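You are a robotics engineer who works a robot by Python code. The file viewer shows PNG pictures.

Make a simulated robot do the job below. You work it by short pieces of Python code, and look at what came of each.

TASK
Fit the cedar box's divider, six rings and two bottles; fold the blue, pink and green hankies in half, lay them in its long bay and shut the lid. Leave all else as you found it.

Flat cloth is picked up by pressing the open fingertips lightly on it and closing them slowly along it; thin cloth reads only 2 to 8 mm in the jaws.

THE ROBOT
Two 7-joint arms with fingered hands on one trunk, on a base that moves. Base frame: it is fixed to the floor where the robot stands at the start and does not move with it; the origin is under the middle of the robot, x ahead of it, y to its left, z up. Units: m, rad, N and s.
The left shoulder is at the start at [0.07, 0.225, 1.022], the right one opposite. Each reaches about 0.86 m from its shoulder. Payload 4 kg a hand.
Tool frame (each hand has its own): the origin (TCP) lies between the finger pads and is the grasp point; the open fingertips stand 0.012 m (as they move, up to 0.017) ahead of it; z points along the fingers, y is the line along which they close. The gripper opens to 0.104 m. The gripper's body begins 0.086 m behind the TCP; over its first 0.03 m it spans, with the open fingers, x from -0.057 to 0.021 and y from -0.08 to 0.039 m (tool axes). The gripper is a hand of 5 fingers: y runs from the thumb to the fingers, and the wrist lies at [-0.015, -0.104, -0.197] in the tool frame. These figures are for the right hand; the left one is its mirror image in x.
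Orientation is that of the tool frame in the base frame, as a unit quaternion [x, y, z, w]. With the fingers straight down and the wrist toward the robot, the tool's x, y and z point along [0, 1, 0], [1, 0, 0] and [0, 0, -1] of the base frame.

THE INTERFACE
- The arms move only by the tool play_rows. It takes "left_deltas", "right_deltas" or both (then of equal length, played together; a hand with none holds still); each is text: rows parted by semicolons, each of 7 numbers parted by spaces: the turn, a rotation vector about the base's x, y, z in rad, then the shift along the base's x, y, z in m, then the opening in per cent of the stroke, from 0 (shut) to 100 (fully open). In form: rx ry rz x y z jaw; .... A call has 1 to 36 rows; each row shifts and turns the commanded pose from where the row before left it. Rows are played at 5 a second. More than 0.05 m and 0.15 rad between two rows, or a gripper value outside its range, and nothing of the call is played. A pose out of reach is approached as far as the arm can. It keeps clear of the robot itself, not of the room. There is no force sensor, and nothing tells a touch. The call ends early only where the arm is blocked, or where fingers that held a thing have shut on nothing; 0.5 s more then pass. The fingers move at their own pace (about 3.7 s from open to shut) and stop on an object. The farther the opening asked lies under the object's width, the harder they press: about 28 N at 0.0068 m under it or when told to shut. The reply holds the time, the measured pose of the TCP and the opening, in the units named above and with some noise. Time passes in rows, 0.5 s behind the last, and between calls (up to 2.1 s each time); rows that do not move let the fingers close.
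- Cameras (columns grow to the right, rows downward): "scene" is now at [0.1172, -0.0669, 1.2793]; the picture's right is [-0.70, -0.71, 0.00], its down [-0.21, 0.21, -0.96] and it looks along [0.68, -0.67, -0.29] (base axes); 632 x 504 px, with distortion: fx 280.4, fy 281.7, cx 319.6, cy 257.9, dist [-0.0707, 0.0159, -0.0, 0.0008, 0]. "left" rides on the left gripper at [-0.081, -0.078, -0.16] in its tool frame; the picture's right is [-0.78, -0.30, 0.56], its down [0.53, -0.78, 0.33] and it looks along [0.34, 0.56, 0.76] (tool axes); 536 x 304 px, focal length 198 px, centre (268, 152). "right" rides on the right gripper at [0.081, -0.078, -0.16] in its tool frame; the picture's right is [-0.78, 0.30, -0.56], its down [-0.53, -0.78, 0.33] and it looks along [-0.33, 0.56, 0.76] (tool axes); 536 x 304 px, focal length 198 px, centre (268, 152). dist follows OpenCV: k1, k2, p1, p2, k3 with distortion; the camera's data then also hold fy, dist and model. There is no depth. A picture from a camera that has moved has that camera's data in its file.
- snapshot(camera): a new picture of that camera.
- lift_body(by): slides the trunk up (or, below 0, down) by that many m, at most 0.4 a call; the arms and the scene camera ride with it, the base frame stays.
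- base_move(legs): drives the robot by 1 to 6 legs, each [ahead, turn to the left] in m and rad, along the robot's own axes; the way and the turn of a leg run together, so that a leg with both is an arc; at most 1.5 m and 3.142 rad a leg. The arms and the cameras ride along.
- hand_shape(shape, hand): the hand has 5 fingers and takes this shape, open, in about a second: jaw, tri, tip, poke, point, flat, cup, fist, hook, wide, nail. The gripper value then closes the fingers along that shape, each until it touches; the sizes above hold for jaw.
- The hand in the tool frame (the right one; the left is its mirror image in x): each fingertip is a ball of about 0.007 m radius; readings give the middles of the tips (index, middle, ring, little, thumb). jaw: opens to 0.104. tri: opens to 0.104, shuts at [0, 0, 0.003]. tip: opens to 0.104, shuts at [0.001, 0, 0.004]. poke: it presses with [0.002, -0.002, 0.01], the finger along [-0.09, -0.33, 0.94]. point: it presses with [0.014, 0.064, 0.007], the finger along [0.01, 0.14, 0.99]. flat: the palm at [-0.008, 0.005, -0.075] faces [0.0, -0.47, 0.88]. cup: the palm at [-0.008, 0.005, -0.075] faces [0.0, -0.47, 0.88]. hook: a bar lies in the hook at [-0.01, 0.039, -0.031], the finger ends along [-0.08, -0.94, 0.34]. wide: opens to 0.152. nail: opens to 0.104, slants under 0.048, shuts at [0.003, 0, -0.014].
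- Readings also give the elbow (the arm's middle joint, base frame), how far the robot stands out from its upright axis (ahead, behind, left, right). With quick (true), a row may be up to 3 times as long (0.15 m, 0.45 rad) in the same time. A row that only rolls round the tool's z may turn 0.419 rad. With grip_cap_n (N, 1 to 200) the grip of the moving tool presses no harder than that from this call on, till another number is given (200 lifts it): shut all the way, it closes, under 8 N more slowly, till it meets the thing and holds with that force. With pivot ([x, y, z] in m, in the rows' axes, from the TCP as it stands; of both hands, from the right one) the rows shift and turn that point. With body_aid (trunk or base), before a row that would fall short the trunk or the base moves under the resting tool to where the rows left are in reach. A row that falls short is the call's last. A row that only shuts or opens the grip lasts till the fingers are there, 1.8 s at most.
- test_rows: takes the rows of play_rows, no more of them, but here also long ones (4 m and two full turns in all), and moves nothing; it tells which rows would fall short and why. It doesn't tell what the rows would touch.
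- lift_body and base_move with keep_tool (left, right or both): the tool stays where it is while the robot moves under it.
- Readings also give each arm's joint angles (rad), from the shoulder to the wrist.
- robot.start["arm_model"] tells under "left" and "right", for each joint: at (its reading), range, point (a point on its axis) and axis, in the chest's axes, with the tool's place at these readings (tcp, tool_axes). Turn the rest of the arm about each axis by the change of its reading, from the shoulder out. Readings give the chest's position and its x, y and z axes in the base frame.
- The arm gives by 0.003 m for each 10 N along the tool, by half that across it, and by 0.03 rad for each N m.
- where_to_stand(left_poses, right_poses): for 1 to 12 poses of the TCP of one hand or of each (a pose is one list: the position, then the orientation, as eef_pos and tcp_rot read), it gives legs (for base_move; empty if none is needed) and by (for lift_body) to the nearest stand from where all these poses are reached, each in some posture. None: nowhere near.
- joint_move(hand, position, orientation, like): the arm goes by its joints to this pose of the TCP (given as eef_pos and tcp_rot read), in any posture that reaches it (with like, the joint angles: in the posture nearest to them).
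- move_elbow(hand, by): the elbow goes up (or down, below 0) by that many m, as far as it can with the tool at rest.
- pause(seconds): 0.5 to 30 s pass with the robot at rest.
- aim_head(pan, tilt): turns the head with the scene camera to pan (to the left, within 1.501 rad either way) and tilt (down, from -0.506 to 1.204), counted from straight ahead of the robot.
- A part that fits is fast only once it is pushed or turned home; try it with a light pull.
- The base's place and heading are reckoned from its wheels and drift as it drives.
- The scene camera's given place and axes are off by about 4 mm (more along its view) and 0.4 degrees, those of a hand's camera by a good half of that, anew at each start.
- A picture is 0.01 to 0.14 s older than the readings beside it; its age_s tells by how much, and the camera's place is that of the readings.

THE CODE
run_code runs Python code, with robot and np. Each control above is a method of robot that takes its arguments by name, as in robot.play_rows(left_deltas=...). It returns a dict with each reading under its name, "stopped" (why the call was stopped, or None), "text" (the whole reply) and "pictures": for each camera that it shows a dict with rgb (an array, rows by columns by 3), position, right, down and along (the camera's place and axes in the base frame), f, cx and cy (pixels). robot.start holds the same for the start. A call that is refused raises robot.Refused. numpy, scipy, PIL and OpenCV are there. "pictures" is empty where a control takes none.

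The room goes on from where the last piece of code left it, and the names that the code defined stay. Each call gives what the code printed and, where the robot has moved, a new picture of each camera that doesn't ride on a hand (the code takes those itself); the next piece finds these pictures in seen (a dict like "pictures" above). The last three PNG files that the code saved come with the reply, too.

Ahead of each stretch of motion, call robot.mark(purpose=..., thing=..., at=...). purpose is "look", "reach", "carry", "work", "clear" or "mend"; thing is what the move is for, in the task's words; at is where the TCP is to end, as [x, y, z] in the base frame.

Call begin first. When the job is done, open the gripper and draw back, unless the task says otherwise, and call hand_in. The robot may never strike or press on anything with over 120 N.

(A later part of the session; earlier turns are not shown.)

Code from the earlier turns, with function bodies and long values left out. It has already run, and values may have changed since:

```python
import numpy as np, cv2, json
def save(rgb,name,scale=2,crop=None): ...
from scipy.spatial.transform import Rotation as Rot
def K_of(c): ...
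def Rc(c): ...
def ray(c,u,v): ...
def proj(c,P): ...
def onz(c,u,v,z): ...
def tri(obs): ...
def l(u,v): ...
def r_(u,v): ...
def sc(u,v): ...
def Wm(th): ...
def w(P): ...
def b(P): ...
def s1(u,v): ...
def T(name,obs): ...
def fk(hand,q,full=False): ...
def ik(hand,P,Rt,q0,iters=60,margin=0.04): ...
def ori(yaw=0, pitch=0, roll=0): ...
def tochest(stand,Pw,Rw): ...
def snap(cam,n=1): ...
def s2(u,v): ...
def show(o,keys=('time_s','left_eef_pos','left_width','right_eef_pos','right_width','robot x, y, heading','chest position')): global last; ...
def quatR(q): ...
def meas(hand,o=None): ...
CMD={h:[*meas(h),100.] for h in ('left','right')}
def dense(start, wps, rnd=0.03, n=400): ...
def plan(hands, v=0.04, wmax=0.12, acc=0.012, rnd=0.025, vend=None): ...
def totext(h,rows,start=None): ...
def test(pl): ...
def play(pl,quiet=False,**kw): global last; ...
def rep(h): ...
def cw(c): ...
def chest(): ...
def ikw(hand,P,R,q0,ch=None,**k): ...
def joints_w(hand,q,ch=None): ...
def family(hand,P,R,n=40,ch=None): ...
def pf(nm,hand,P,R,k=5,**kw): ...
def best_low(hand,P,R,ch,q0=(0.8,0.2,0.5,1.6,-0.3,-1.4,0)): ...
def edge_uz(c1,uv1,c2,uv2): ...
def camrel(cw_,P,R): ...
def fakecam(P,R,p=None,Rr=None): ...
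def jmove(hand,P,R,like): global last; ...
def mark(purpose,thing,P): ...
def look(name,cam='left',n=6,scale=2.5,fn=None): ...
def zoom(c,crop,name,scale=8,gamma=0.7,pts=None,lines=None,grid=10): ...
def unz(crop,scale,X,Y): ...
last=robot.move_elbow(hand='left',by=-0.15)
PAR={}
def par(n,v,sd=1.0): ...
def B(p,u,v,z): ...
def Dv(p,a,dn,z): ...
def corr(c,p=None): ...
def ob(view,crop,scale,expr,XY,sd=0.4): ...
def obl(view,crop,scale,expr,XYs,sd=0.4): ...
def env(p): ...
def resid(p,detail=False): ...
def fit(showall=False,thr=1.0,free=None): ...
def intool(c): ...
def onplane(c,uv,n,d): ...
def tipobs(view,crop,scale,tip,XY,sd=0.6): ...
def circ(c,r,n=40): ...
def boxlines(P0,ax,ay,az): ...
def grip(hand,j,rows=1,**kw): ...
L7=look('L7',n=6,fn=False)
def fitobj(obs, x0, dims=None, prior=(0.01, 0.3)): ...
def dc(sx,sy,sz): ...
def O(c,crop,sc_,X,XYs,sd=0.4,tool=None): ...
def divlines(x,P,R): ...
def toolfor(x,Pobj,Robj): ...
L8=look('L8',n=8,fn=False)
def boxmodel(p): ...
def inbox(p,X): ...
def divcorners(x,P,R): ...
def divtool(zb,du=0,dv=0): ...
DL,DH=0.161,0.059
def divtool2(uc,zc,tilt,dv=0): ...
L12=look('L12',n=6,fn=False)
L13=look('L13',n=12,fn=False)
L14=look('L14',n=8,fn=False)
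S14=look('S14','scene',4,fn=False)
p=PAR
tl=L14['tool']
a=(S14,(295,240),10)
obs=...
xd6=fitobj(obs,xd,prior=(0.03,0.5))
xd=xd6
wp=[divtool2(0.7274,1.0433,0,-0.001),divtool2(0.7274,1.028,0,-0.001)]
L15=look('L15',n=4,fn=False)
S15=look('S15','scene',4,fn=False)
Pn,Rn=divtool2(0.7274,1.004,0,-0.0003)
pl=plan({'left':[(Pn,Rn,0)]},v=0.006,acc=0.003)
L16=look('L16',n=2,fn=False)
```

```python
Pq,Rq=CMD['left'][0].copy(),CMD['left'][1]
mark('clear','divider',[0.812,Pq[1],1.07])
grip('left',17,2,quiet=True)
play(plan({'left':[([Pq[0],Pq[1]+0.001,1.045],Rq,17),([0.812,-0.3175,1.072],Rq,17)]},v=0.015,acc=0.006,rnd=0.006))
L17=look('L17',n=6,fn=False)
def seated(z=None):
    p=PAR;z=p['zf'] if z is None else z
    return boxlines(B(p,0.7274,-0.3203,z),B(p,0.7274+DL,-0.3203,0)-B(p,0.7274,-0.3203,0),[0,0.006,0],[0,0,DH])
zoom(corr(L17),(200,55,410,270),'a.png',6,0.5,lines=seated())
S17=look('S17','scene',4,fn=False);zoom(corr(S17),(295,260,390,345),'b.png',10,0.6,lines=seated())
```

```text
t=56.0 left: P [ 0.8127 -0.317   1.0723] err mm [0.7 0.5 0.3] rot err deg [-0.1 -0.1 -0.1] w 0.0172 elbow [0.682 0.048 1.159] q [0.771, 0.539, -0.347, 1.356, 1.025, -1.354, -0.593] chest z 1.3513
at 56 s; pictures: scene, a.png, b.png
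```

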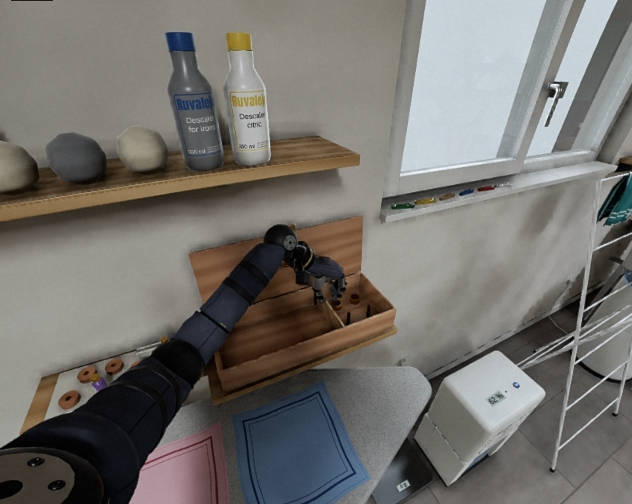

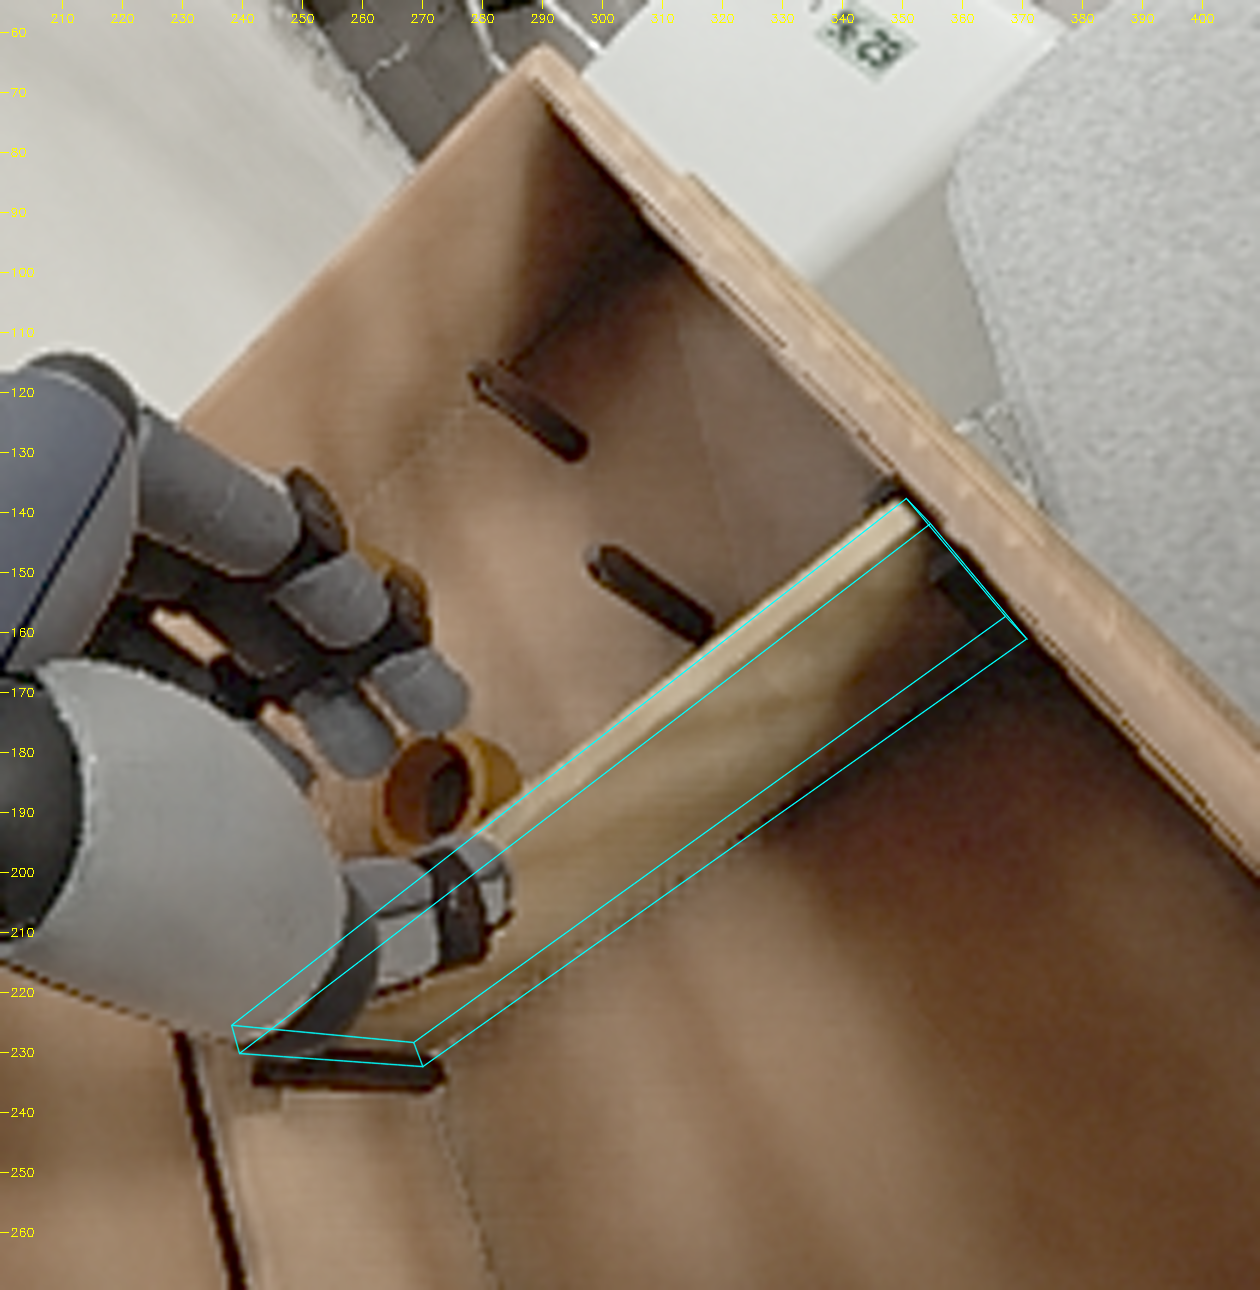

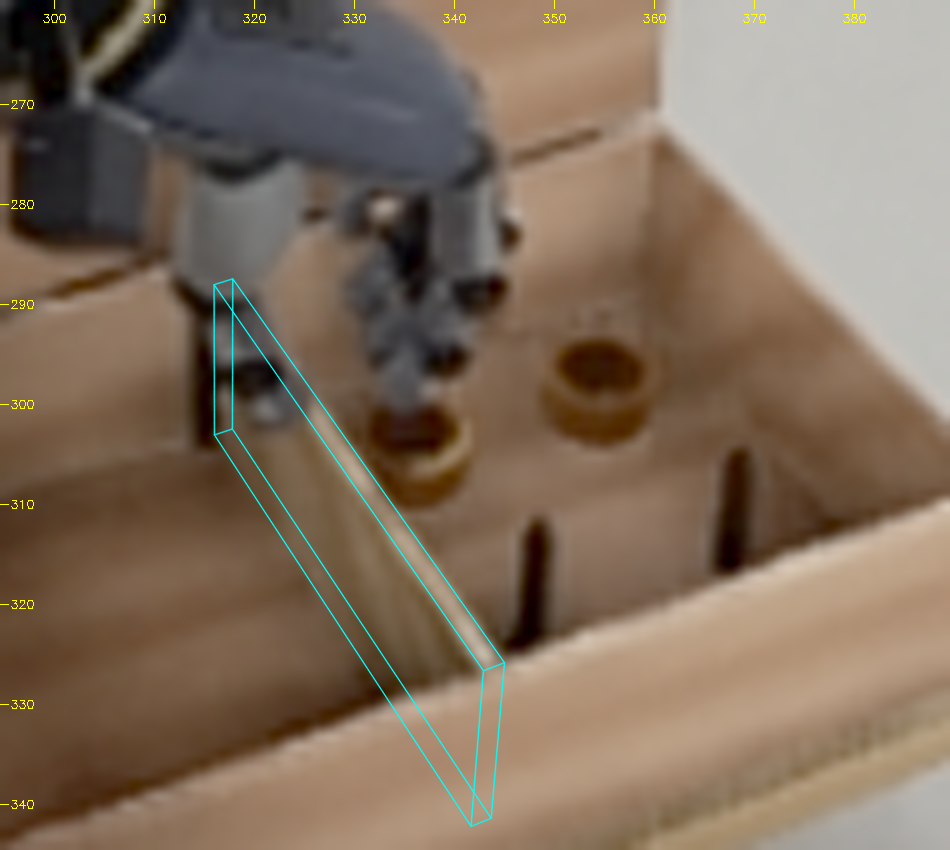

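```python
ft=np.array(last['left_fingertips']);Rq=CMD['left'][1]
mid=Rq@((ft[0]+ft[1])/2);print(Rq@ft[0],Rq@ft[1],Rq@ft[2])
Pp=np.array([0.809,-0.3173,1.0477+0.007])-mid;print(Pp)
mark('work','divider',Pp)
play(plan({'left':[(Pp+[0,0,0.009],Rq,17),(Pp+[0,0,-0.004],Rq,17)]},v=0.008,acc=0.005,rnd=0.002,vend=0.002))
print(last['left_fingertips'])
L18=look('L18',n=4,fn=False)
zoom(corr(L18),(200,55,410,270),'a.png',5,0.5,lines=seated())
```

```text
[-0.0073 -0.0153 -0.0032] [ 0.0102 -0.0179 -0.0027] [ 0.0247 -0.0204  0.0028]
[ 0.8075 -0.3007  1.0576]
t=57.7 left: P [ 0.8084 -0.3009  1.0595] err mm [ 0.8 -0.2  5.9] rot err deg [-0.7 -0.1  0. ] w 0.0166 elbow [0.678 0.068 1.149] q [0.702, 0.569, -0.325, 1.414, 1.04, -1.332, -0.595] chest z 1.3514
[[-0.006, 0.0142, 0.0047], [0.0121, 0.0164, 0.0042], [0.0271, 0.0174, -0.0004], [0.0416, 0.0181, -0.0137], [0.0001, -0.0176, 0.0026]]
at 58 s; pictures: scene, a.png
```

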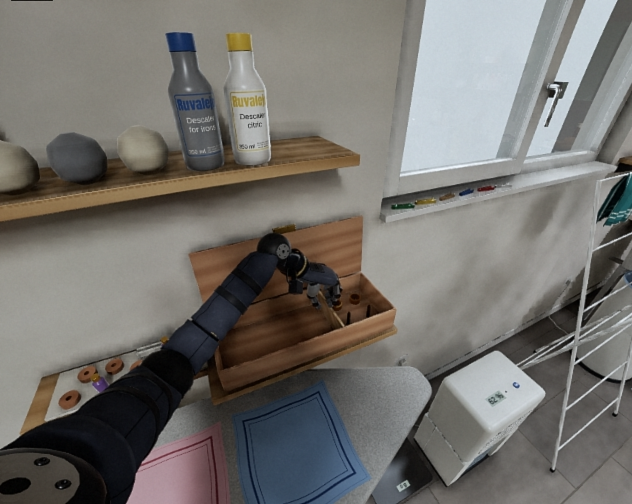

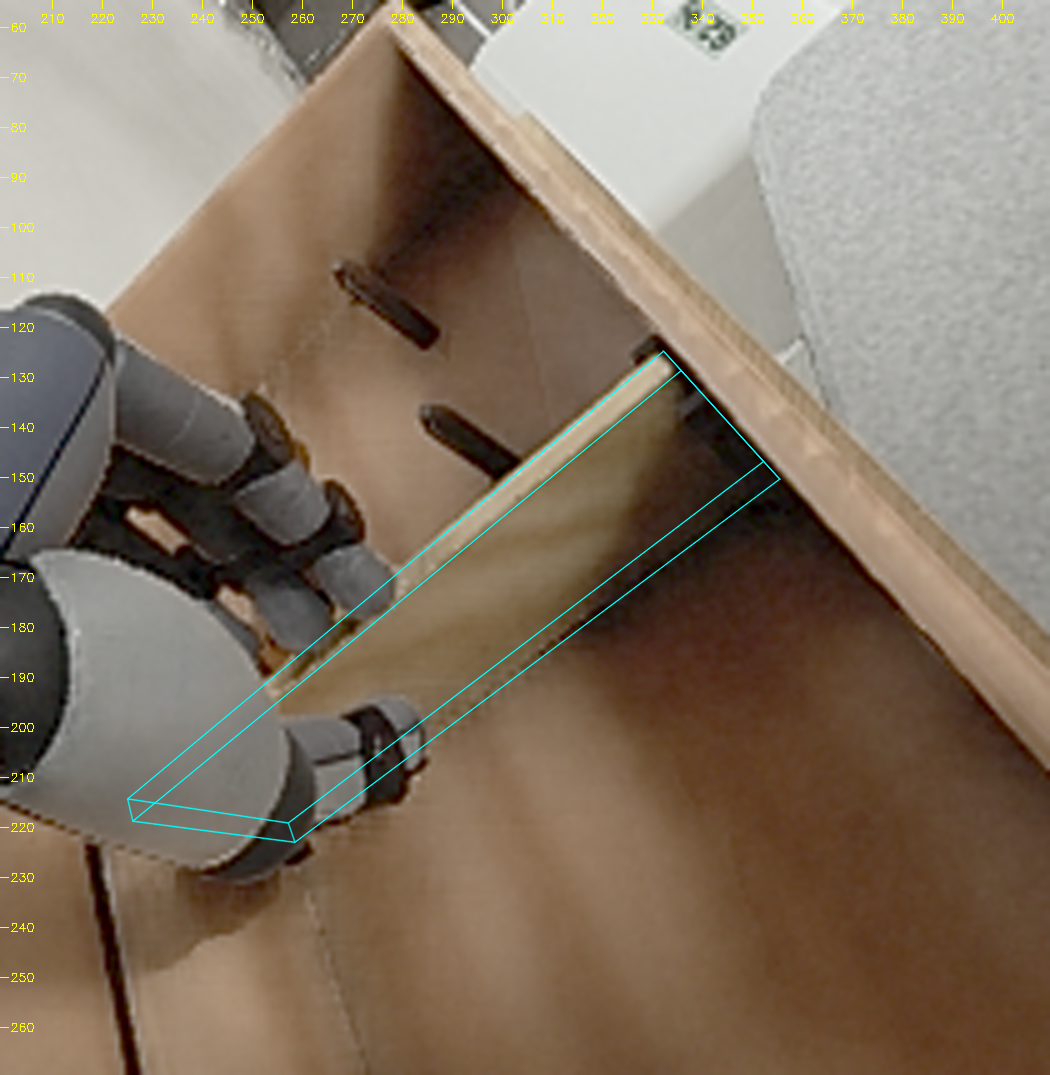

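```python
P,R=[0.78,-0.20,1.115],ori(-55)
mark('clear','divider',P)
pl=plan({'left':[(CMD['left'][0]+[-0.003,0,0.03],CMD['left'][1],25),(P,R,75)]},v=0.035,acc=0.01,rnd=0.015)
play(pl)
last=robot.hand_shape(shape='tri',hand='left');CMD['left'][2]=100
print(last['left_fingertips'],last['left_width'],last['time_s'])
L19=look('L19',n=6,fn=False);zoom(corr(L19),(170,40,536,304),'a.png',4,0.5,lines=seated())
S19=look('S19','scene',6,fn=False);zoom(corr(S19),(230,220,400,350),'b.png',8,0.6,lines=seated())
```

```text
t=60.4 left: P [ 0.7796 -0.1995  1.1152] err mm [-0.4  0.5  0.2] rot err deg [-0.2 -0.4  0.1] w 0.0796 elbow [0.669 0.144 1.135] q [0.468, 0.712, -0.164, 2.0, 0.684, -1.607, 0.342] chest z 1.3513
[[-0.0071, 0.0571, 0.0034], [0.0091, 0.0596, 0.0039], [0.025, -0.0069, -0.0532], [0.0362, -0.0099, -0.0563], [0.0001, -0.059, 0.0015]] 0.097 61.3
at 62 s; pictures: scene, a.png, b.png
```

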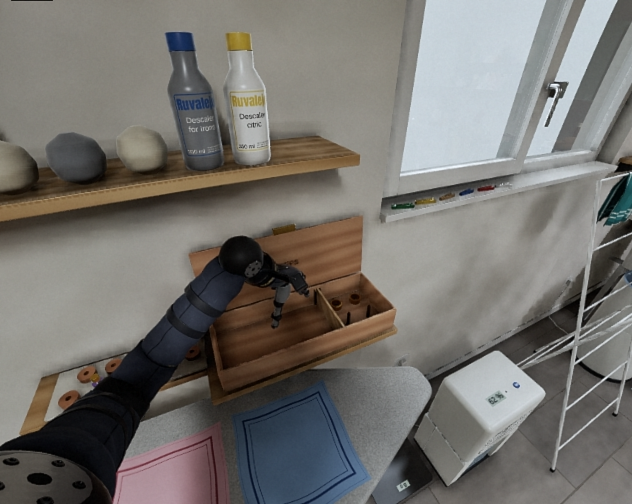

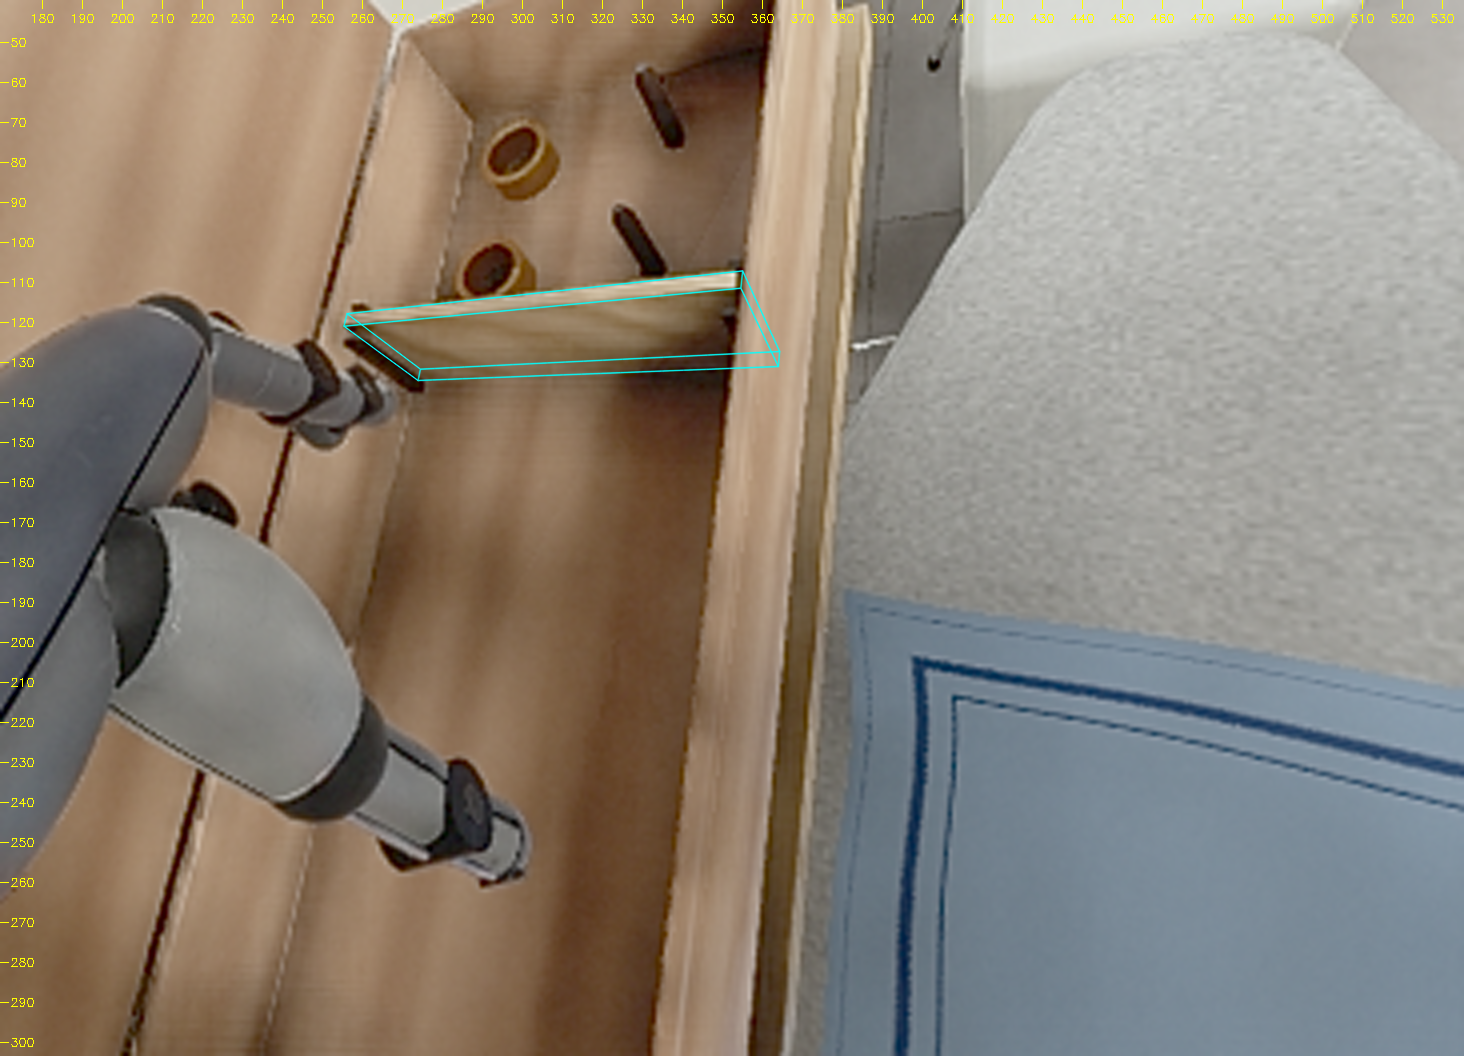

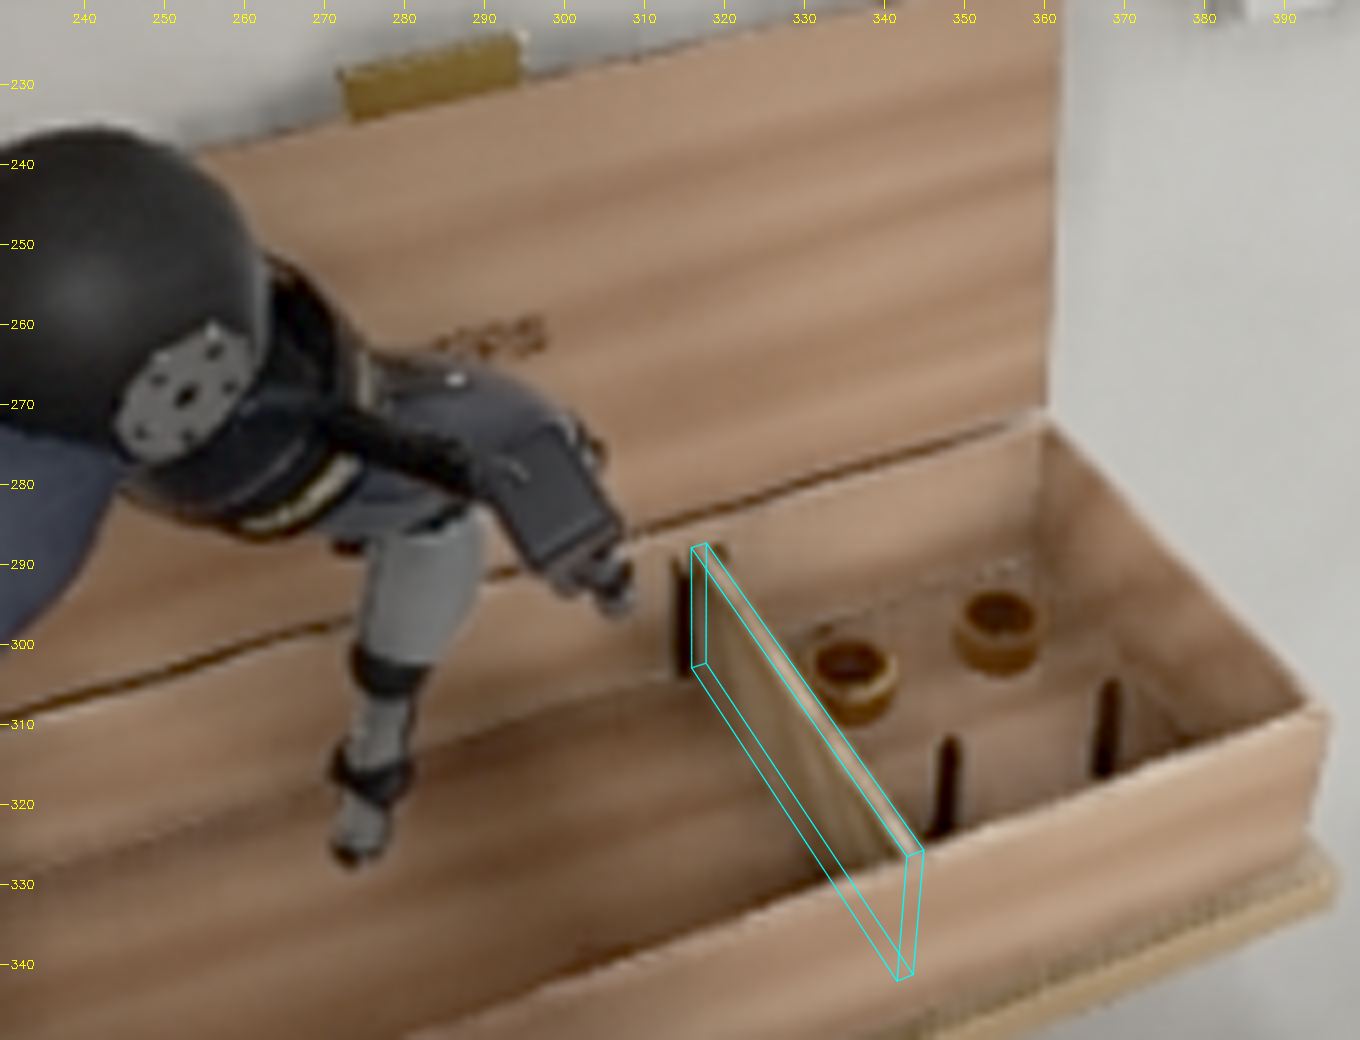

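```python
def handspheres(o,shape='tri',hand='left'):
    h=o/2+0.007;S=[]
    def chain(pts,n=4):
        for (a,ra),(c_,rc) in zip(pts[:-1],pts[1:]):
            for t in np.linspace(0,1,n): S.append([*(np.array(a)*(1-t)+np.array(c_)*t),ra*(1-t)+rc*t])
    yP=np.interp(o,[0,0.016,0.042,0.104],[0.024,0.031,0.043,0.047]);yD=np.interp(o,[0,0.016,0.042,0.104],[0.015,0.023,0.038,0.054])
    chain([((-0.012,0.027,-0.078),.012),((-0.009,yP,-0.035),.0095),((-0.008,yD,-0.011),.008),((-0.007,h,0.004),.007)])
    if shape in('tri','jaw'): chain([((0.008,0.028,-0.076),.012),((0.009,yP+.008,-0.031),.0095),((0.009,yD+.004,-0.008),.008),((0.009,h,0.004),.007)])
    else: chain([((0.008,0.028,-0.076),.012),((0.009,0.02,-0.029),.0095),((0.009,-0.004,-0.033),.008)])
    if shape=='jaw':
        chain([((0.027,0.027,-0.076),.012),((0.027,yP+.003,-0.035),.009),((0.027,yD+.002,-0.013),.008),((0.027,h,0.0),.007)])
        chain([((0.045,0.022,-0.082),.012),((0.044,yP-.003,-0.046),.009),((0.042,h+.002,-0.013),.007)])
    else:
        chain([((0.027,0.027,-0.076),.012),((0.027,0.02,-0.034),.009),((0.026,-0.002,-0.037),.008)])
        chain([((0.045,0.022,-0.082),.012),((0.042,0.015,-0.044),.009),((0.04,-0.003,-0.044),.008)])
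    yI=np.interp(o,[0,0.042,0.104],[0.024,0.039,0.056]);yM=np.interp(o,[0,0.042,0.104],[0.038,0.045,0.05])
    chain([((0,-h,0.002),.0075),((0,-yI,-0.018),.010),((-0.002,-yM,-0.048),.012),((-0.004,-0.04,-0.075),.018),((0,-0.035,-0.1),.02)])
    for x in (-0.005,0.018,0.04): chain([((x,0.018,-0.085),.018),((x*.6+.006,-0.05,-0.13),.022)])
    chain([((0.015,-0.07,-0.152),.04),((0.015,-0.104,-0.197),.048)],3)
    chain([((-0.02,-0.085,-0.17),.01),((-0.085,-0.085,-0.17),.024)])
    S=np.array(S)
    if hand=='right':S[:,0]*=-1
    return S
def sdbox(X,lo,hi):
    d=np.maximum(np.array(lo)-X,X-np.array(hi));return np.linalg.norm(np.maximum(d,0),axis=1)+np.minimum(d.max(1),0)
def sdcyl(X,c,r,z0,z1):
    d=np.stack([np.hypot(X[:,0]-c[0],X[:,1]-c[1])-r,np.maximum(z0-X[:,2],X[:,2]-z1)],1);return np.linalg.norm(np.maximum(d,0),axis=1)+np.minimum(d.max(1),0)
LIDA=np.radians(6)
def obstacles(X,items,skip=()):
    p=PAR;Xb=inbox(p,X);t=p['t'];zr=p['zr']+.001;D={}
    D['wall']=p['uw']-Xb[:,0]
    D['front']=sdbox(Xb,[p['uf']-t,p['vr']-t,.98],[p['uf'],p['vl']+t,zr]);D['back']=sdbox(Xb,[p['ub'],p['vr']-t,.98],[p['ub']+t,p['vl']+t,zr])
    D['right']=sdbox(Xb,[p['uf']-t,p['vr']-t,.98],[p['ub']+t,p['vr'],zr]);D['left']=sdbox(Xb,[p['uf']-t,p['vl'],.98],[p['ub']+t,p['vl']+t,zr])
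    D['divider']=sdbox(Xb,[p['uf'],-0.3205,.98],[p['ub'],-0.314,1.05]);D['rack']=sdbox(X,[0.893,0.03,.98],[0.916,0.174,1.003])
    q=Xb-[p['ub']+t,0,zr];q=np.stack([q[:,0]*np.cos(LIDA)-q[:,2]*np.sin(LIDA),q[:,1],q[:,0]*np.sin(LIDA)+q[:,2]*np.cos(LIDA)],1)
    D['lid']=sdbox(q,[0,p['vr']-t,0],[0.008,p['vl']+t,0.2])
    for k in '12': D['peg'+k]=sdcyl(Xb,(p['up'],p['vp'+k]),.004,.98,p['zp']);D['sock'+k]=sdcyl(Xb,(p['us'],p['vs'+k]),.0155,.98,p['zs'])
    for n,(c_,r,z1) in items.items(): D[n]=sdcyl(X,c_,r,.98,z1)
    return {k:v for k,v in D.items() if k not in skip}
def clear(P,R,o,items,skip=(),shape='tri',hand='left'):
    S=handspheres(o,shape,hand);X=S[:,:3]@R.T+P
    D={k:(v-S[:,3]).min() for k,v in obstacles(X,items,skip).items()};k=min(D,key=D.get);return round(D[k]*1000),k
p=PAR
ITEMS={f'r{i}':((p[f'r{i}u'],p[f'r{i}v']),0.0185,1.0005) for i in range(1,7)}
ITEMS.update({f'b{i}':((p[f'b{i}u'],p[f'b{i}v']),0.011,1.042) for i in (1,2)})
it=dict(ITEMS)
for n in ['r6','r5','r4','r1','r2','r3']:
    c_=it.pop(n)[0]
    print(n,[(y,*clear([c_[0],c_[1],1.0],ori(y),0.047,it)) for y in range(-75,91,15)])
for k in '12':
    for z in (1.03,1.02,1.01):
        P=B(p,p['up'],p['vp'+k],z);print('peg',k,z,[(y,*clear(P,ori(y),0.044,{},skip=('peg'+k,))) for y in range(-75,31,15)])
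```

```text
r6 [(-75, 0, 'left'), (-60, 5, 'left'), (-45, 3, 'rack'), (-30, -5, 'rack'), (-15, -7, 'rack'), (0, -6, 'rack'), (15, -3, 'rack'), (30, -2, 'rack'), (45, -10, 'b2'), (60, -10, 'b2'), (75, -24, 'lid'), (90, -27, 'wall')]
r5 [(-75, -7, 'b2'), (-60, -7, 'b2'), (-45, -4, 'b2'), (-30, -16, 'b2'), (-15, -11, 'b2'), (0, -17, 'b2'), (15, -7, 'b2'), (30, 3, 'b2'), (45, 1, 'r4'), (60, 0, 'r4'), (75, -1, 'lid'), (90, -10, 'wall')]
r4 [(-75, 4, 'b2'), (-60, -2, 'rack'), (-45, -7, 'rack'), (-30, -9, 'rack'), (-15, -10, 'rack'), (0, -7, 'rack'), (15, -8, 'rack'), (30, -3, 'rack'), (45, -1, 'r3'), (60, 0, 'r3'), (75, -8, 'wall'), (90, -32, 'wall')]
r1 [(-75, 4, 'b1'), (-60, 3, 'r2'), (-45, -2, 'r2'), (-30, -2, 'r2'), (-15, 1, 'r2'), (0, 3, 'r2'), (15, 9, 'r2'), (30, 18, 'r2'), (45, 22, 'b1'), (60, 11, 'b1'), (75, 3, 'b1'), (90, -6, 'wall')]
r2 [(-75, -13, 'wall'), (-60, -14, 'wall'), (-45, -11, 'wall'), (-30, -11, 'wall'), (-15, -14, 'wall'), (0, -13, 'wall'), (15, -9, 'wall'), (30, -3, 'wall'), (45, 2, 'wall'), (60, -9, 'wall'), (75, -37, 'wall'), (90, -62, 'wall')]
r3 [(-75, -12, 'wall'), (-60, -12, 'wall'), (-45, -10, 'wall'), (-30, -9, 'wall'), (-15, -12, 'wall'), (0, -11, 'wall'), (15, -7, 'wall'), (30, -2, 'wall'), (45, 3, 'wall'), (60, -7, 'wall'), (75, -36, 'wall'), (90, -60, 'wall')]
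peg 1 1.03 [(-75, -8, 'divider'), (-60, -4, 'divider'), (-45, 2, 'divider'), (-30, 6, 'front'), (-15, 2, 'front'), (0, 1, 'front'), (15, 3, 'front'), (30, -1, 'divider')]
peg 1 1.02 [(-75, -10, 'divider'), (-60, -6, 'divider'), (-45, 1, 'divider'), (-30, 3, 'front'), (-15, 0, 'front'), (0, -1, 'front'), (15, 0, 'divider'), (30, -3, 'divider')]
peg 1 1.01 [(-75, -13, 'divider'), (-60, -8, 'divider'), (-45, -1, 'divider'), (-30, -3, 'divider'), (-15, -4, 'divider'), (0, -5, 'divider'), (15, -5, 'divider'), (30, -5, 'divider')]
peg 2 1.03 [(-75, -11, 'right'), (-60, -8, 'right'), (-45, -4, 'right'), (-30, 3, 'right'), (-15, 2, 'front'), (0, 1, 'front'), (15, 3, 'front'), (30, 7, 'front')]
peg 2 1.02 [(-75, -12, 'right'), (-60, -10, 'right'), (-45, -6, 'right'), (-30, 1, 'right'), (-15, 0, 'front'), (0, -1, 'front'), (15, 1, 'front'), (30, 5, 'front')]
peg 2 1.01 [(-75, -12, 'right'), (-60, -12, 'right'), (-45, -7, 'right'), (-30, 0, 'right'), (-15, -3, 'front'), (0, -3, 'front'), (15, -1, 'front'), (30, 3, 'front')]
at 62 s; pictures: none, as the robot has not moved
```

```python
c7=corr(L7)
for nm,XY,z in [('front rail bottom R',(836,625),0.9885),('front rail bottom L',(460,872),0.9885),('top front R',(818,598),1.0),('top back R',(808,586),1.0),('top front L',(432,860),1.0),('back rail top R',(790,560),1.0)]:
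    for zz in ([z] if z<1 else [1.0,1.004,1.008]): print(nm,onz(c7,*unz((190,60),5,*XY),zz))
a=('L7',(190,60),5)
for n,XY in [('r6',(884,745)),('r5',(699,940)),('r4',(480,970)),('r3',(314,968)),('r2',(182,1051))]: ob(*a,f'({n}u,{n}v,zring)',XY,.3)
ob(*a,'(b2u,b2v,zcap)',(583,706))
a=('L6',(190,90),6)
for n,XY in [('r6',(1170,696)),('r5',(736,1026)),('r4',(377,1015)),('r3',(168,970))]: ob(*a,f'({n}u,{n}v,zring)',XY,.4)
ob(*a,'(b2u,b2v,zcap)',(580,548),.5)
a=('L19',(170,40),4)
ob(*a,'B(us,vs2,zs)',(514,150),.4);ob(*a,'B(up,vp2,zf)',(674,140),.5);ob(*a,'B(up,vp2,zp)',(643,71),.5);ob(*a,'B(up,vp1,zp)',(621,210),.5);ob(*a,'B(ub,vr,zf)',(473,121),.6)
a=('L17',(200,55),6)
ob(*a,'B(up,vp2,zf)',(572,446),.4);ob(*a,'B(up,vp2,zp)',(477,376),.5);ob(*a,'B(up,vp1,zp)',(593,556),.4);ob(*a,'B(us,vs1,zs)',(425,794),.5)
a=('L16',(200,55),5)
ob(*a,'B(up,vp2,zf)',(397,259),.4);ob(*a,'B(up,vp2,zp)',(284,165),.5);ob(*a,'B(up,vp1,zp)',(383,328),.5)
fit();p=PAR
```

```text
front rail bottom R [0.8945 0.0337 0.9885]
front rail bottom L [0.8961 0.1706 0.9885]
top front R [0.8969 0.0329 1.    ]
top front R [0.8941 0.0329 1.004 ]
top front R [0.8913 0.0329 1.008 ]
top back R [0.902  0.0329 1.    ]
top back R [0.8991 0.0329 1.004 ]
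top back R [0.8962 0.0329 1.008 ]
top front L [0.8973 0.1727 1.    ]
top front L [0.8945 0.1705 1.004 ]
top front L [0.8917 0.1683 1.008 ]
back rail top R [0.9127 0.0321 1.    ]
back rail top R [0.9096 0.0321 1.004 ]
back rail top R [0.9065 0.0322 1.008 ]
rms 0.8801979135557841
left_tx=0.0006±0.4  left_rx=-0.0077±1.2  left_ty=0.0002±0.4  left_ry=-0.0028±1.0  left_tz=-0.0035±0.4  left_rz=-0.0003±0.9  right_tx=0.0000±2.0  right_rx=0.0000±4.0  right_ty=-0.0000±2.0  right_ry=-0.0000±4.0  right_tz=0.0000±2.0  right_rz=0.0000±4.0  scene_tx=-0.0042±2.4  scene_rx=0.0011±3.2  scene_ty=-0.0018±2.4  scene_ry=0.0088±2.8  scene_tz=0.0113±1.1  scene_rz=-0.0009±1.2  psi=-0.0126±1.1  ub=0.8894±0.3  uf=0.7261±0.3  vl=-0.0199±0.5  vr=-0.4634±0.4  t=0.0074±0.3  zf=0.9891±0.6  zr=1.0510±0.6  us=0.8493±0.6  vs1=-0.3608±0.5  vs2=-0.4246±0.6  zs=1.0055±0.9  up=0.7776±0.3  vp1=-0.3606±0.3  vp2=-0.4245±0.4  zp=1.0343±0.6  vsl=-0.3163±0.3  hs=0.0072±0.2  zsl=1.0467±0.8  zt=0.9901±1.2  zring=1.0002±0.7  zcap=1.0418±0.9  du=0.9043±0.9  dv=0.1017±0.4  dL=0.1592±0.8  dz=1.0483±0.9  dpsi=-0.0061±5.0  uw=0.9312±1.5  zsh=0.9806±1.5  r1u=0.8345±0.6  r1v=0.3084±0.8  r2u=0.8906±0.7  r2v=0.2822±0.8  r3u=0.8884±0.6  r3v=0.2239±0.6  r4u=0.8594±0.5  r4v=0.1673±0.5  r5u=0.8361±0.4  r5v=0.1066±0.3  r6u=0.8524±0.4  r6v=0.0430±0.3  b1u=0.8321±1.4  b1v=0.2401±0.9  b2u=0.8803±0.8  b2v=0.0955±0.4  shu=0.7957±1.1  shv=0.3960±1.6  tru=0.7990±1.2  trv=0.3500±1.3  trv2=0.0170±1000.0
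L2 B(ub,vr,zf) [ 1.2 -1. ]
L2 B(uf+.003,vsl-hs-.001,zsl) [0.6 1.1]
L2 B(uf+.003,vsl+hs+.001,zsl) [0.4 1.5]
L2 B(uf,vr,zr),B(uf,vl,zr) [-1.1]
L3 B(uf+.003,vsl-hs-.001,zsl) [2.2 0.7]
L3 B(uf+.003,vsl+hs+.001,zsl) [2.6 1. ]
L3 D(-1,.002,dz),D(1,.002,dz) [-2.3]
L4 B(uf,vl,zr),B(ub,vl,zr) [-1.2]
S7 B(uf,vl,zr) [-1.6  0.8]
L8 B(uf+.003,vsl-hs,zf) [ 0.6 -1.8]
L17 B(up,vp2,zp) [-0.6 -1.2]
at 62 s; pictures: none, as the robot has not moved
```

```python
import itertools
p=PAR
ITEMS={f'r{i}':((p[f'r{i}u'],p[f'r{i}v']),0.0185,1.0005) for i in range(1,7)}
ITEMS.update({f'b{i}':((p[f'b{i}u'],p[f'b{i}v']),0.011,1.030) for i in (1,2)})
ITEMS.update({f'c{i}':((p[f'b{i}u'],p[f'b{i}v']),0.0075,1.042) for i in (1,2)})
yaws=np.arange(-100,71,5);S=handspheres(0.044)
TAB={}
for n in [f'r{i}' for i in range(1,7)]:
    c_=ITEMS[n][0]
    for y in yaws:
        R=ori(y,2);X=S[:,:3]@R.T+[c_[0],c_[1],0.9997]
        TAB[n,y]={k:(v-S[:,3]).min() for k,v in obstacles(X,ITEMS,(n,)).items()}
def bestyaw(n,gone):
    sc_=[min((v,k) for k,v in TAB[n,y].items() if k not in gone) for y in yaws];i=max(range(len(yaws)),key=lambda i:min(sc_[i][0],0.008)-abs(yaws[i])*1e-6);return sc_[i][0],int(yaws[i]),sc_[i][1]
from functools import lru_cache
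by=lru_cache(None)(bestyaw)
res=[]
for perm in itertools.permutations([f'r{i}' for i in range(1,7)]):
    r=[by(n,frozenset(perm[:i])) for i,n in enumerate(perm)]
    res.append((min(x[0] for x in r)+0.2*sum(min(x[0],.008) for x in r),perm,r))
res.sort(key=lambda x:-x[0])
for s_,perm,r in res[:6]: print([(n,round(x[0]*1000,1),x[1],x[2]) for n,x in zip(perm,r)])
perm=res[0][1]
for i,n in enumerate(perm): print(n,[(int(y),*(lambda m:(round(m[0]*1000),m[1]))(min((v,k) for k,v in TAB[n,y].items() if k not in perm[:i]))) for y in yaws[::2]])
```

```text
[('r1', np.float64(9.5), 15, 'r2'), ('r2', np.float64(5.2), 50, 'wall'), ('r4', np.float64(5.5), -75, 'b2'), ('r3', np.float64(6.7), 50, 'wall'), ('r5', np.float64(11.5), 40, 'b2'), ('r6', np.float64(7.3), -55, 'left')]
[('r1', np.float64(9.5), 15, 'r2'), ('r2', np.float64(5.2), 50, 'wall'), ('r4', np.float64(5.5), -75, 'b2'), ('r3', np.float64(6.7), 50, 'wall'), ('r6', np.float64(7.3), -55, 'left'), ('r5', np.float64(11.5), 40, 'b2')]
[('r1', np.float64(9.5), 15, 'r2'), ('r2', np.float64(5.2), 50, 'wall'), ('r4', np.float64(5.5), -75, 'b2'), ('r5', np.float64(11.5), 40, 'b2'), ('r3', np.float64(6.7), 50, 'wall'), ('r6', np.float64(7.3), -55, 'left')]
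[('r1', np.float64(9.5), 15, 'r2'), ('r2', np.float64(5.2), 50, 'wall'), ('r4', np.float64(5.5), -75, 'b2'), ('r5', np.float64(11.5), 40, 'b2'), ('r6', np.float64(7.3), -55, 'left'), ('r3', np.float64(6.7), 50, 'wall')]
[('r1', np.float64(9.5), 15, 'r2'), ('r2', np.float64(5.2), 50, 'wall'), ('r4', np.float64(5.5), -75, 'b2'), ('r6', np.float64(7.3), -55, 'left'), ('r3', np.float64(6.7), 50, 'wall'), ('r5', np.float64(11.5), 40, 'b2')]
[('r1', np.float64(9.5), 15, 'r2'), ('r2', np.float64(5.2), 50, 'wall'), ('r4', np.float64(5.5), -75, 'b2'), ('r6', np.float64(7.3), -55, 'left'), ('r5', np.float64(11.5), 40, 'b2'), ('r3', np.float64(6.7), 50, 'wall')]
r1 [(-100, -2, 'b1'), (-90, 1, 'b1'), (-80, 6, 'b1'), (-70, 8, 'b1'), (-60, 4, 'r2'), (-50, 0, 'r2'), (-40, -1, 'r2'), (-30, 0, 'r2'), (-20, 2, 'r2'), (-10, 2, 'r2'), (0, 4, 'r2'), (10, 7, 'r2'), (20, 12, 'r2'), (30, 18, 'r2'), (40, 23, 'r2'), (50, 20, 'b1'), (60, 13, 'b1'), (70, 7, 'b1')]
r2 [(-100, -32, 'wall'), (-90, -13, 'wall'), (-80, -12, 'wall'), (-70, -13, 'wall'), (-60, -12, 'wall'), (-50, -10, 'wall'), (-40, -7, 'wall'), (-30, -9, 'wall'), (-20, -11, 'wall'), (-10, -12, 'wall'), (0, -11, 'wall'), (10, -9, 'wall'), (20, -5, 'wall'), (30, -2, 'wall'), (40, 1, 'wall'), (50, 5, 'wall'), (60, -5, 'wall'), (70, -26, 'wall')]
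r4 [(-100, -3, 'wall'), (-90, 5, 'b2'), (-80, 4, 'b2'), (-70, 4, 'rack'), (-60, -1, 'rack'), (-50, -5, 'rack'), (-40, -6, 'rack'), (-30, -7, 'rack'), (-20, -8, 'rack'), (-10, -8, 'rack'), (0, -6, 'rack'), (10, -7, 'rack'), (20, -6, 'rack'), (30, -4, 'rack'), (40, 1, 'r3'), (50, 0, 'r3'), (60, 1, 'r3'), (70, 4, 'wall')]
r3 [(-100, -31, 'wall'), (-90, -12, 'wall'), (-80, -10, 'wall'), (-70, -11, 'wall'), (-60, -11, 'wall'), (-50, -9, 'wall'), (-40, -6, 'wall'), (-30, -8, 'wall'), (-20, -10, 'wall'), (-10, -11, 'wall'), (0, -10, 'wall'), (10, -7, 'wall'), (20, -3, 'wall'), (30, 0, 'wall'), (40, 3, 'wall'), (50, 7, 'wall'), (60, -4, 'wall'), (70, -25, 'wall')]
r5 [(-100, -7, 'c2'), (-90, -7, 'c2'), (-80, -7, 'c2'), (-70, -4, 'b2'), (-60, -4, 'b2'), (-50, -1, 'b2'), (-40, -8, 'b2'), (-30, -16, 'b2'), (-20, -15, 'b2'), (-10, -12, 'b2'), (0, -14, 'b2'), (10, -10, 'b2'), (20, -3, 'b2'), (30, 4, 'b2'), (40, 11, 'b2'), (50, 17, 'b2'), (60, 21, 'r6'), (70, 4, 'lid')]
r6 [(-100, -4, 'left'), (-90, -3, 'left'), (-80, -1, 'left'), (-70, 3, 'left'), (-60, 6, 'left'), (-50, 6, 'rack'), (-40, 0, 'rack'), (-30, -4, 'rack'), (-20, -5, 'rack'), (-10, -5, 'rack'), (0, -4, 'rack'), (10, -2, 'rack'), (20, -1, 'rack'), (30, 0, 'rack'), (40, -5, 'b2'), (50, -9, 'b2'), (60, -7, 'b2'), (70, -13, 'lid')]
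at 62 s; pictures: none, as the robot has not moved
```

```python
def pathclear(pl,items=None,skip=(),shape='tri',hand='left',omin=0):
    items=ITEMS if items is None else items
    rows=[tuple(CMD[hand])]+pl[hand];res=[]
    for i,(a,c_) in enumerate(zip(rows[:-1],rows[1:])):
        for t in (0.5,1):
            R=c_[1] if t==1 else Rot.from_matrix([a[1],c_[1]]).mean().as_matrix()
            res.append((*clear(a[0]*(1-t)+c_[0]*t,R,max(omin,c_[2]*0.001036),items,skip,shape,hand),i))
    res.sort();seen_={}
    for d,k,i in res: seen_.setdefault(k,(d,i))
    print('clearance',list(seen_.items())[:4],'of',len(rows)-1)
def chainplan(hand,segs):
    # segs: list of (waypoints, kwargs) played as one list of rows
    keep=list(CMD[hand]);rows=[]
    for wps,kw in segs:
        r=plan({hand:wps},**kw)[hand];rows+=r;CMD[hand]=list(r[-1])
    CMD[hand]=keep;return {hand:rows}
ZG=0.9997;OPEN=43
def ringpose(n,yaw,z=ZG):
    R=ori(yaw,2);c_=ITEMS[n][0];P=np.array([c_[0],c_[1],z])-R@np.array([0.001,0,0])
    return P,R
def reach_plan(n,yaw,via):
    P,R=ringpose(n,yaw)
    wps=[(v[0],v[1],OPEN) for v in via]+[(P+[0,0,0.062],R,OPEN),(P,R,OPEN)]
    pl=plan({'left':wps},v=0.04,acc=0.009,vend=0.0035,rnd=0.018)
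    return pl,P,R
pl,P,R=reach_plan('r6',-55,[([0.80,-0.03,1.095],ori(-55,2))])
print(len(pl['left']),[round(r[2]) for r in pl['left']])
pathclear(pl,skip=('r6',));o=test(pl)
```

```text
16 [97, 91, 83, 72, 60, 48, 43, 43, 43, 43, 43, 43, 43, 43, 43, 43]
clearance [('left', (7, 12)), ('front', (54, 2))] of 16
16 rows: every row is in reach
left fingertips at the last pose, as now bent (base frame): [[0.832, -0.279, 0.999], [0.849, -0.276, 0.998], [0.844, -0.206, 1.055], [0.855, -0.202, 1.062], [0.805, -0.165, 0.997]]
at 64 s; pictures: scene
```

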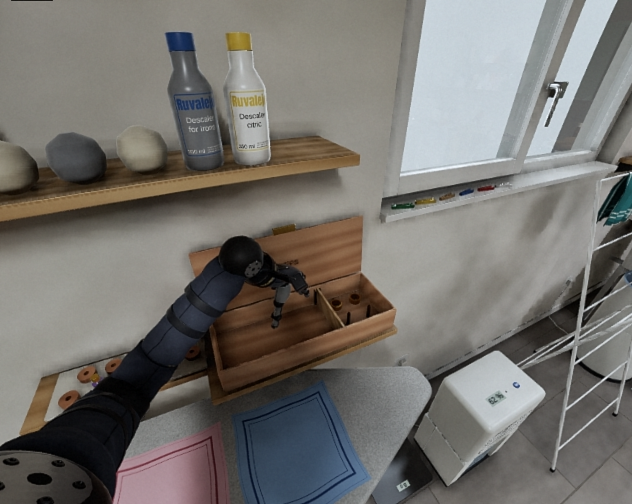

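```python
def pathclear(pl,items=None,skip=(),shape='tri',hand='left',omin=0):
    items=ITEMS if items is None else items
    rows=[tuple(CMD[hand])]+pl[hand];res=[];j=max(last[hand+'_width']/0.001036,0)
    for i,(a,c_) in enumerate(zip(rows[:-1],rows[1:])):
        j+=np.clip(c_[2]-j,-5.2,5.2)
        for t in (0.5,1):
            R=c_[1] if t==1 else Rot.from_matrix([a[1],c_[1]]).mean().as_matrix()
            S=handspheres(max(omin,j*0.001036),shape,hand);X=S[:,:3]@R.T+a[0]*(1-t)+c_[0]*t
            for k,v in obstacles(X,items,skip).items(): res.append((round((v-S[:,3]).min()*1000),k,i))
    res.sort();seen_={}
    for d,k,i in res: seen_.setdefault(k,(d,i))
    print('clearance',list(seen_.items())[:4],'of',len(rows)-1)
    return res[0][0]
def setjaw(pl,j,hand='left'): pl[hand]=[(a,b_,j) for a,b_,_ in pl[hand]];return pl
P,R=ringpose('r6',-55)
pl=setjaw(plan({'left':[([0.80,-0.03,1.10],R,OPEN),(P+[0,0,0.08],R,OPEN),(P+[0,0,0.04],R,OPEN)]},v=0.035,acc=0.008,rnd=0.018),OPEN)
if pathclear(pl)>2:
    mark('reach','ring',P);play(pl)
    print(last['left_fingertips'])
    L20=look('L20',n=4,fn=False)
    def itemlines(n):
        c_,r,z=ITEMS[n];return [circ([*c_,z],r),circ([*c_,z],0.0052),circ([*c_,0.988],r)]
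    zoom(corr(L20),(190,100,400,290),'a.png',6,0.5,lines=itemlines('r6')+itemlines('r5'))
```

```text
clearance [('left', (12, 11)), ('lid', (16, 10)), ('back', (18, 11)), ('wall', (25, 9))] of 12
t=67.1 left: P [0.8517 0.0433 1.0398] err mm [0.1 0.8 0.1] rot err deg [0.2 0.  0. ] w 0.0438 elbow [0.56  0.305 1.12 ] q [-0.33, 0.726, 0.714, 1.93, 1.049, -1.337, -0.295] chest z 1.3502
[[-0.0089, 0.0301, 0.0045], [0.0075, 0.0295, 0.0038], [0.0259, -0.0072, -0.0547], [0.0361, -0.0079, -0.0619], [-0.0002, -0.0301, 0.002]]
at 67 s; pictures: scene, a.png
```

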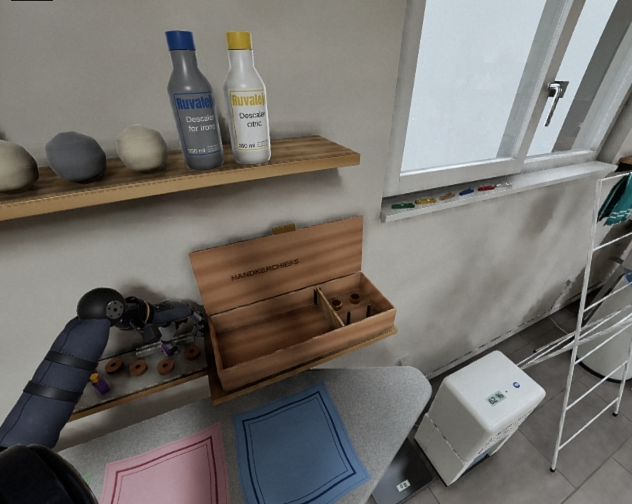

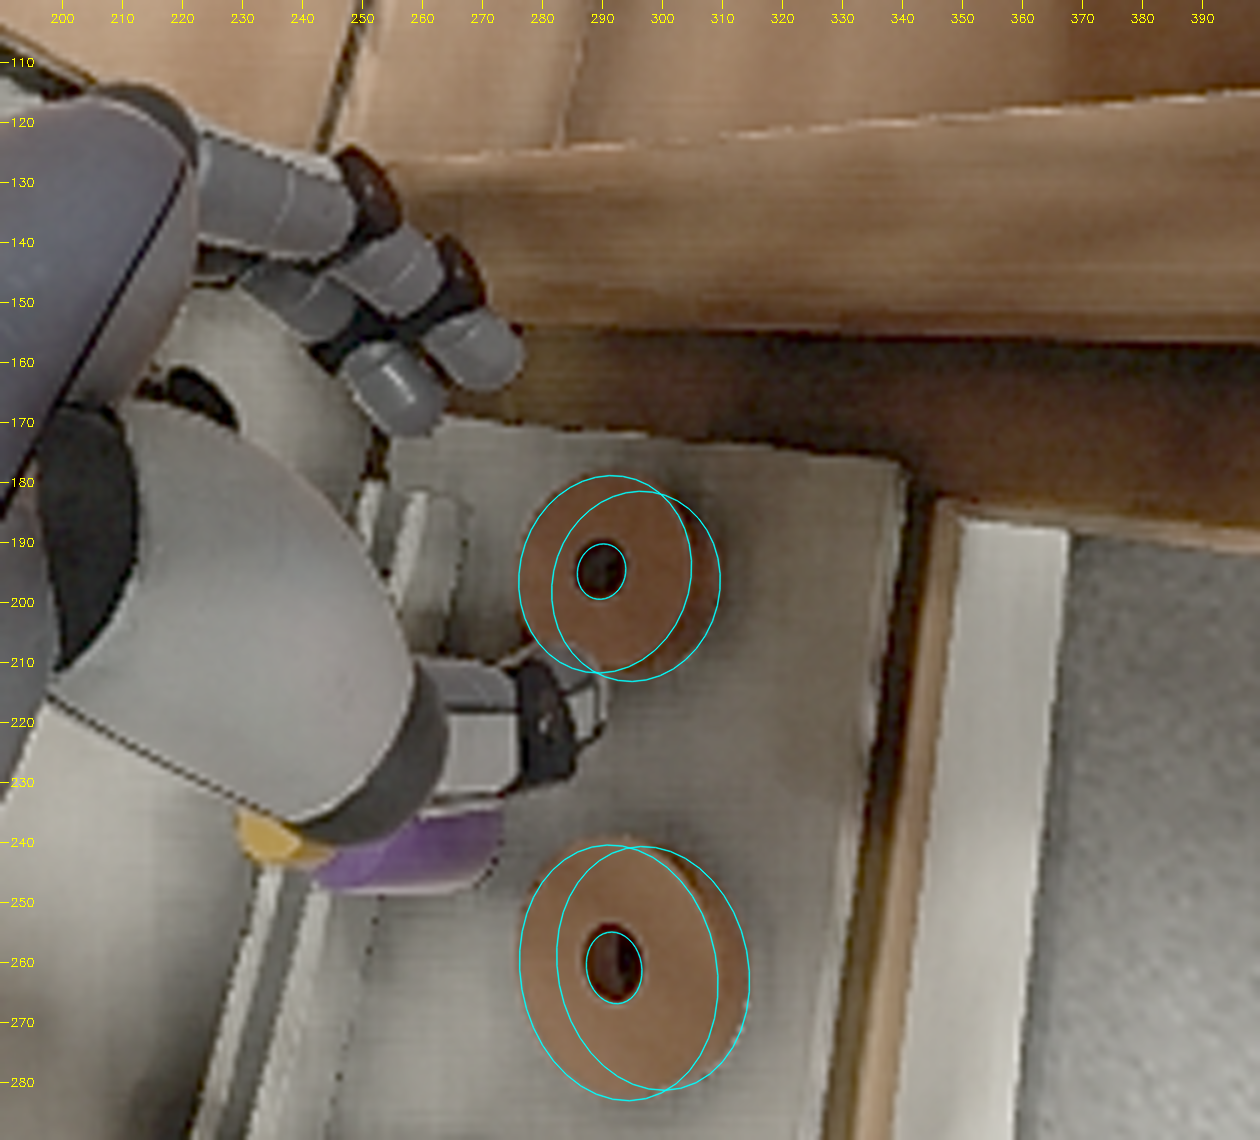

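```python
for i in range(1,7): ITEMS[f'r{i}']=(ITEMS[f'r{i}'][0],0.019,1.0005)
def ringpose(n,yaw,z=ZG):
    R=ori(yaw,2);c_=ITEMS[n][0];P=np.array([c_[0],c_[1],z])-R@np.array([-0.0005,0,0])
    return P,R
P,R=ringpose('r6',-55)
pl=plan({'left':[(P,R,OPEN)]},v=0.015,acc=0.006,vend=0.004)
pl['left']+=[(P,R,28)]*2
play(pl,grip_cap_n=10)
print(last['left_fingertips'])
L21=look('L21',n=4,fn=False)
zoom(corr(L21),(220,120,340,250),'a.png',8,0.5,lines=itemlines('r6'))
```

```text
t=69.6 left: P [0.8525 0.0441 1.0009] err mm [-0.3  0.8  1.2] rot err deg [0.3 0.1 0. ] w 0.03 elbow [0.548 0.301 1.11 ] q [-0.339, 0.677, 0.663, 1.873, 1.016, -1.255, -0.356] chest z 1.3502
[[-0.0083, 0.0195, 0.0041], [0.0082, 0.0209, 0.0036], [0.0251, -0.0066, -0.0613], [0.0363, -0.0088, -0.0659], [-0.0002, -0.0246, 0.0031]]
at 70 s; pictures: scene, a.png
```

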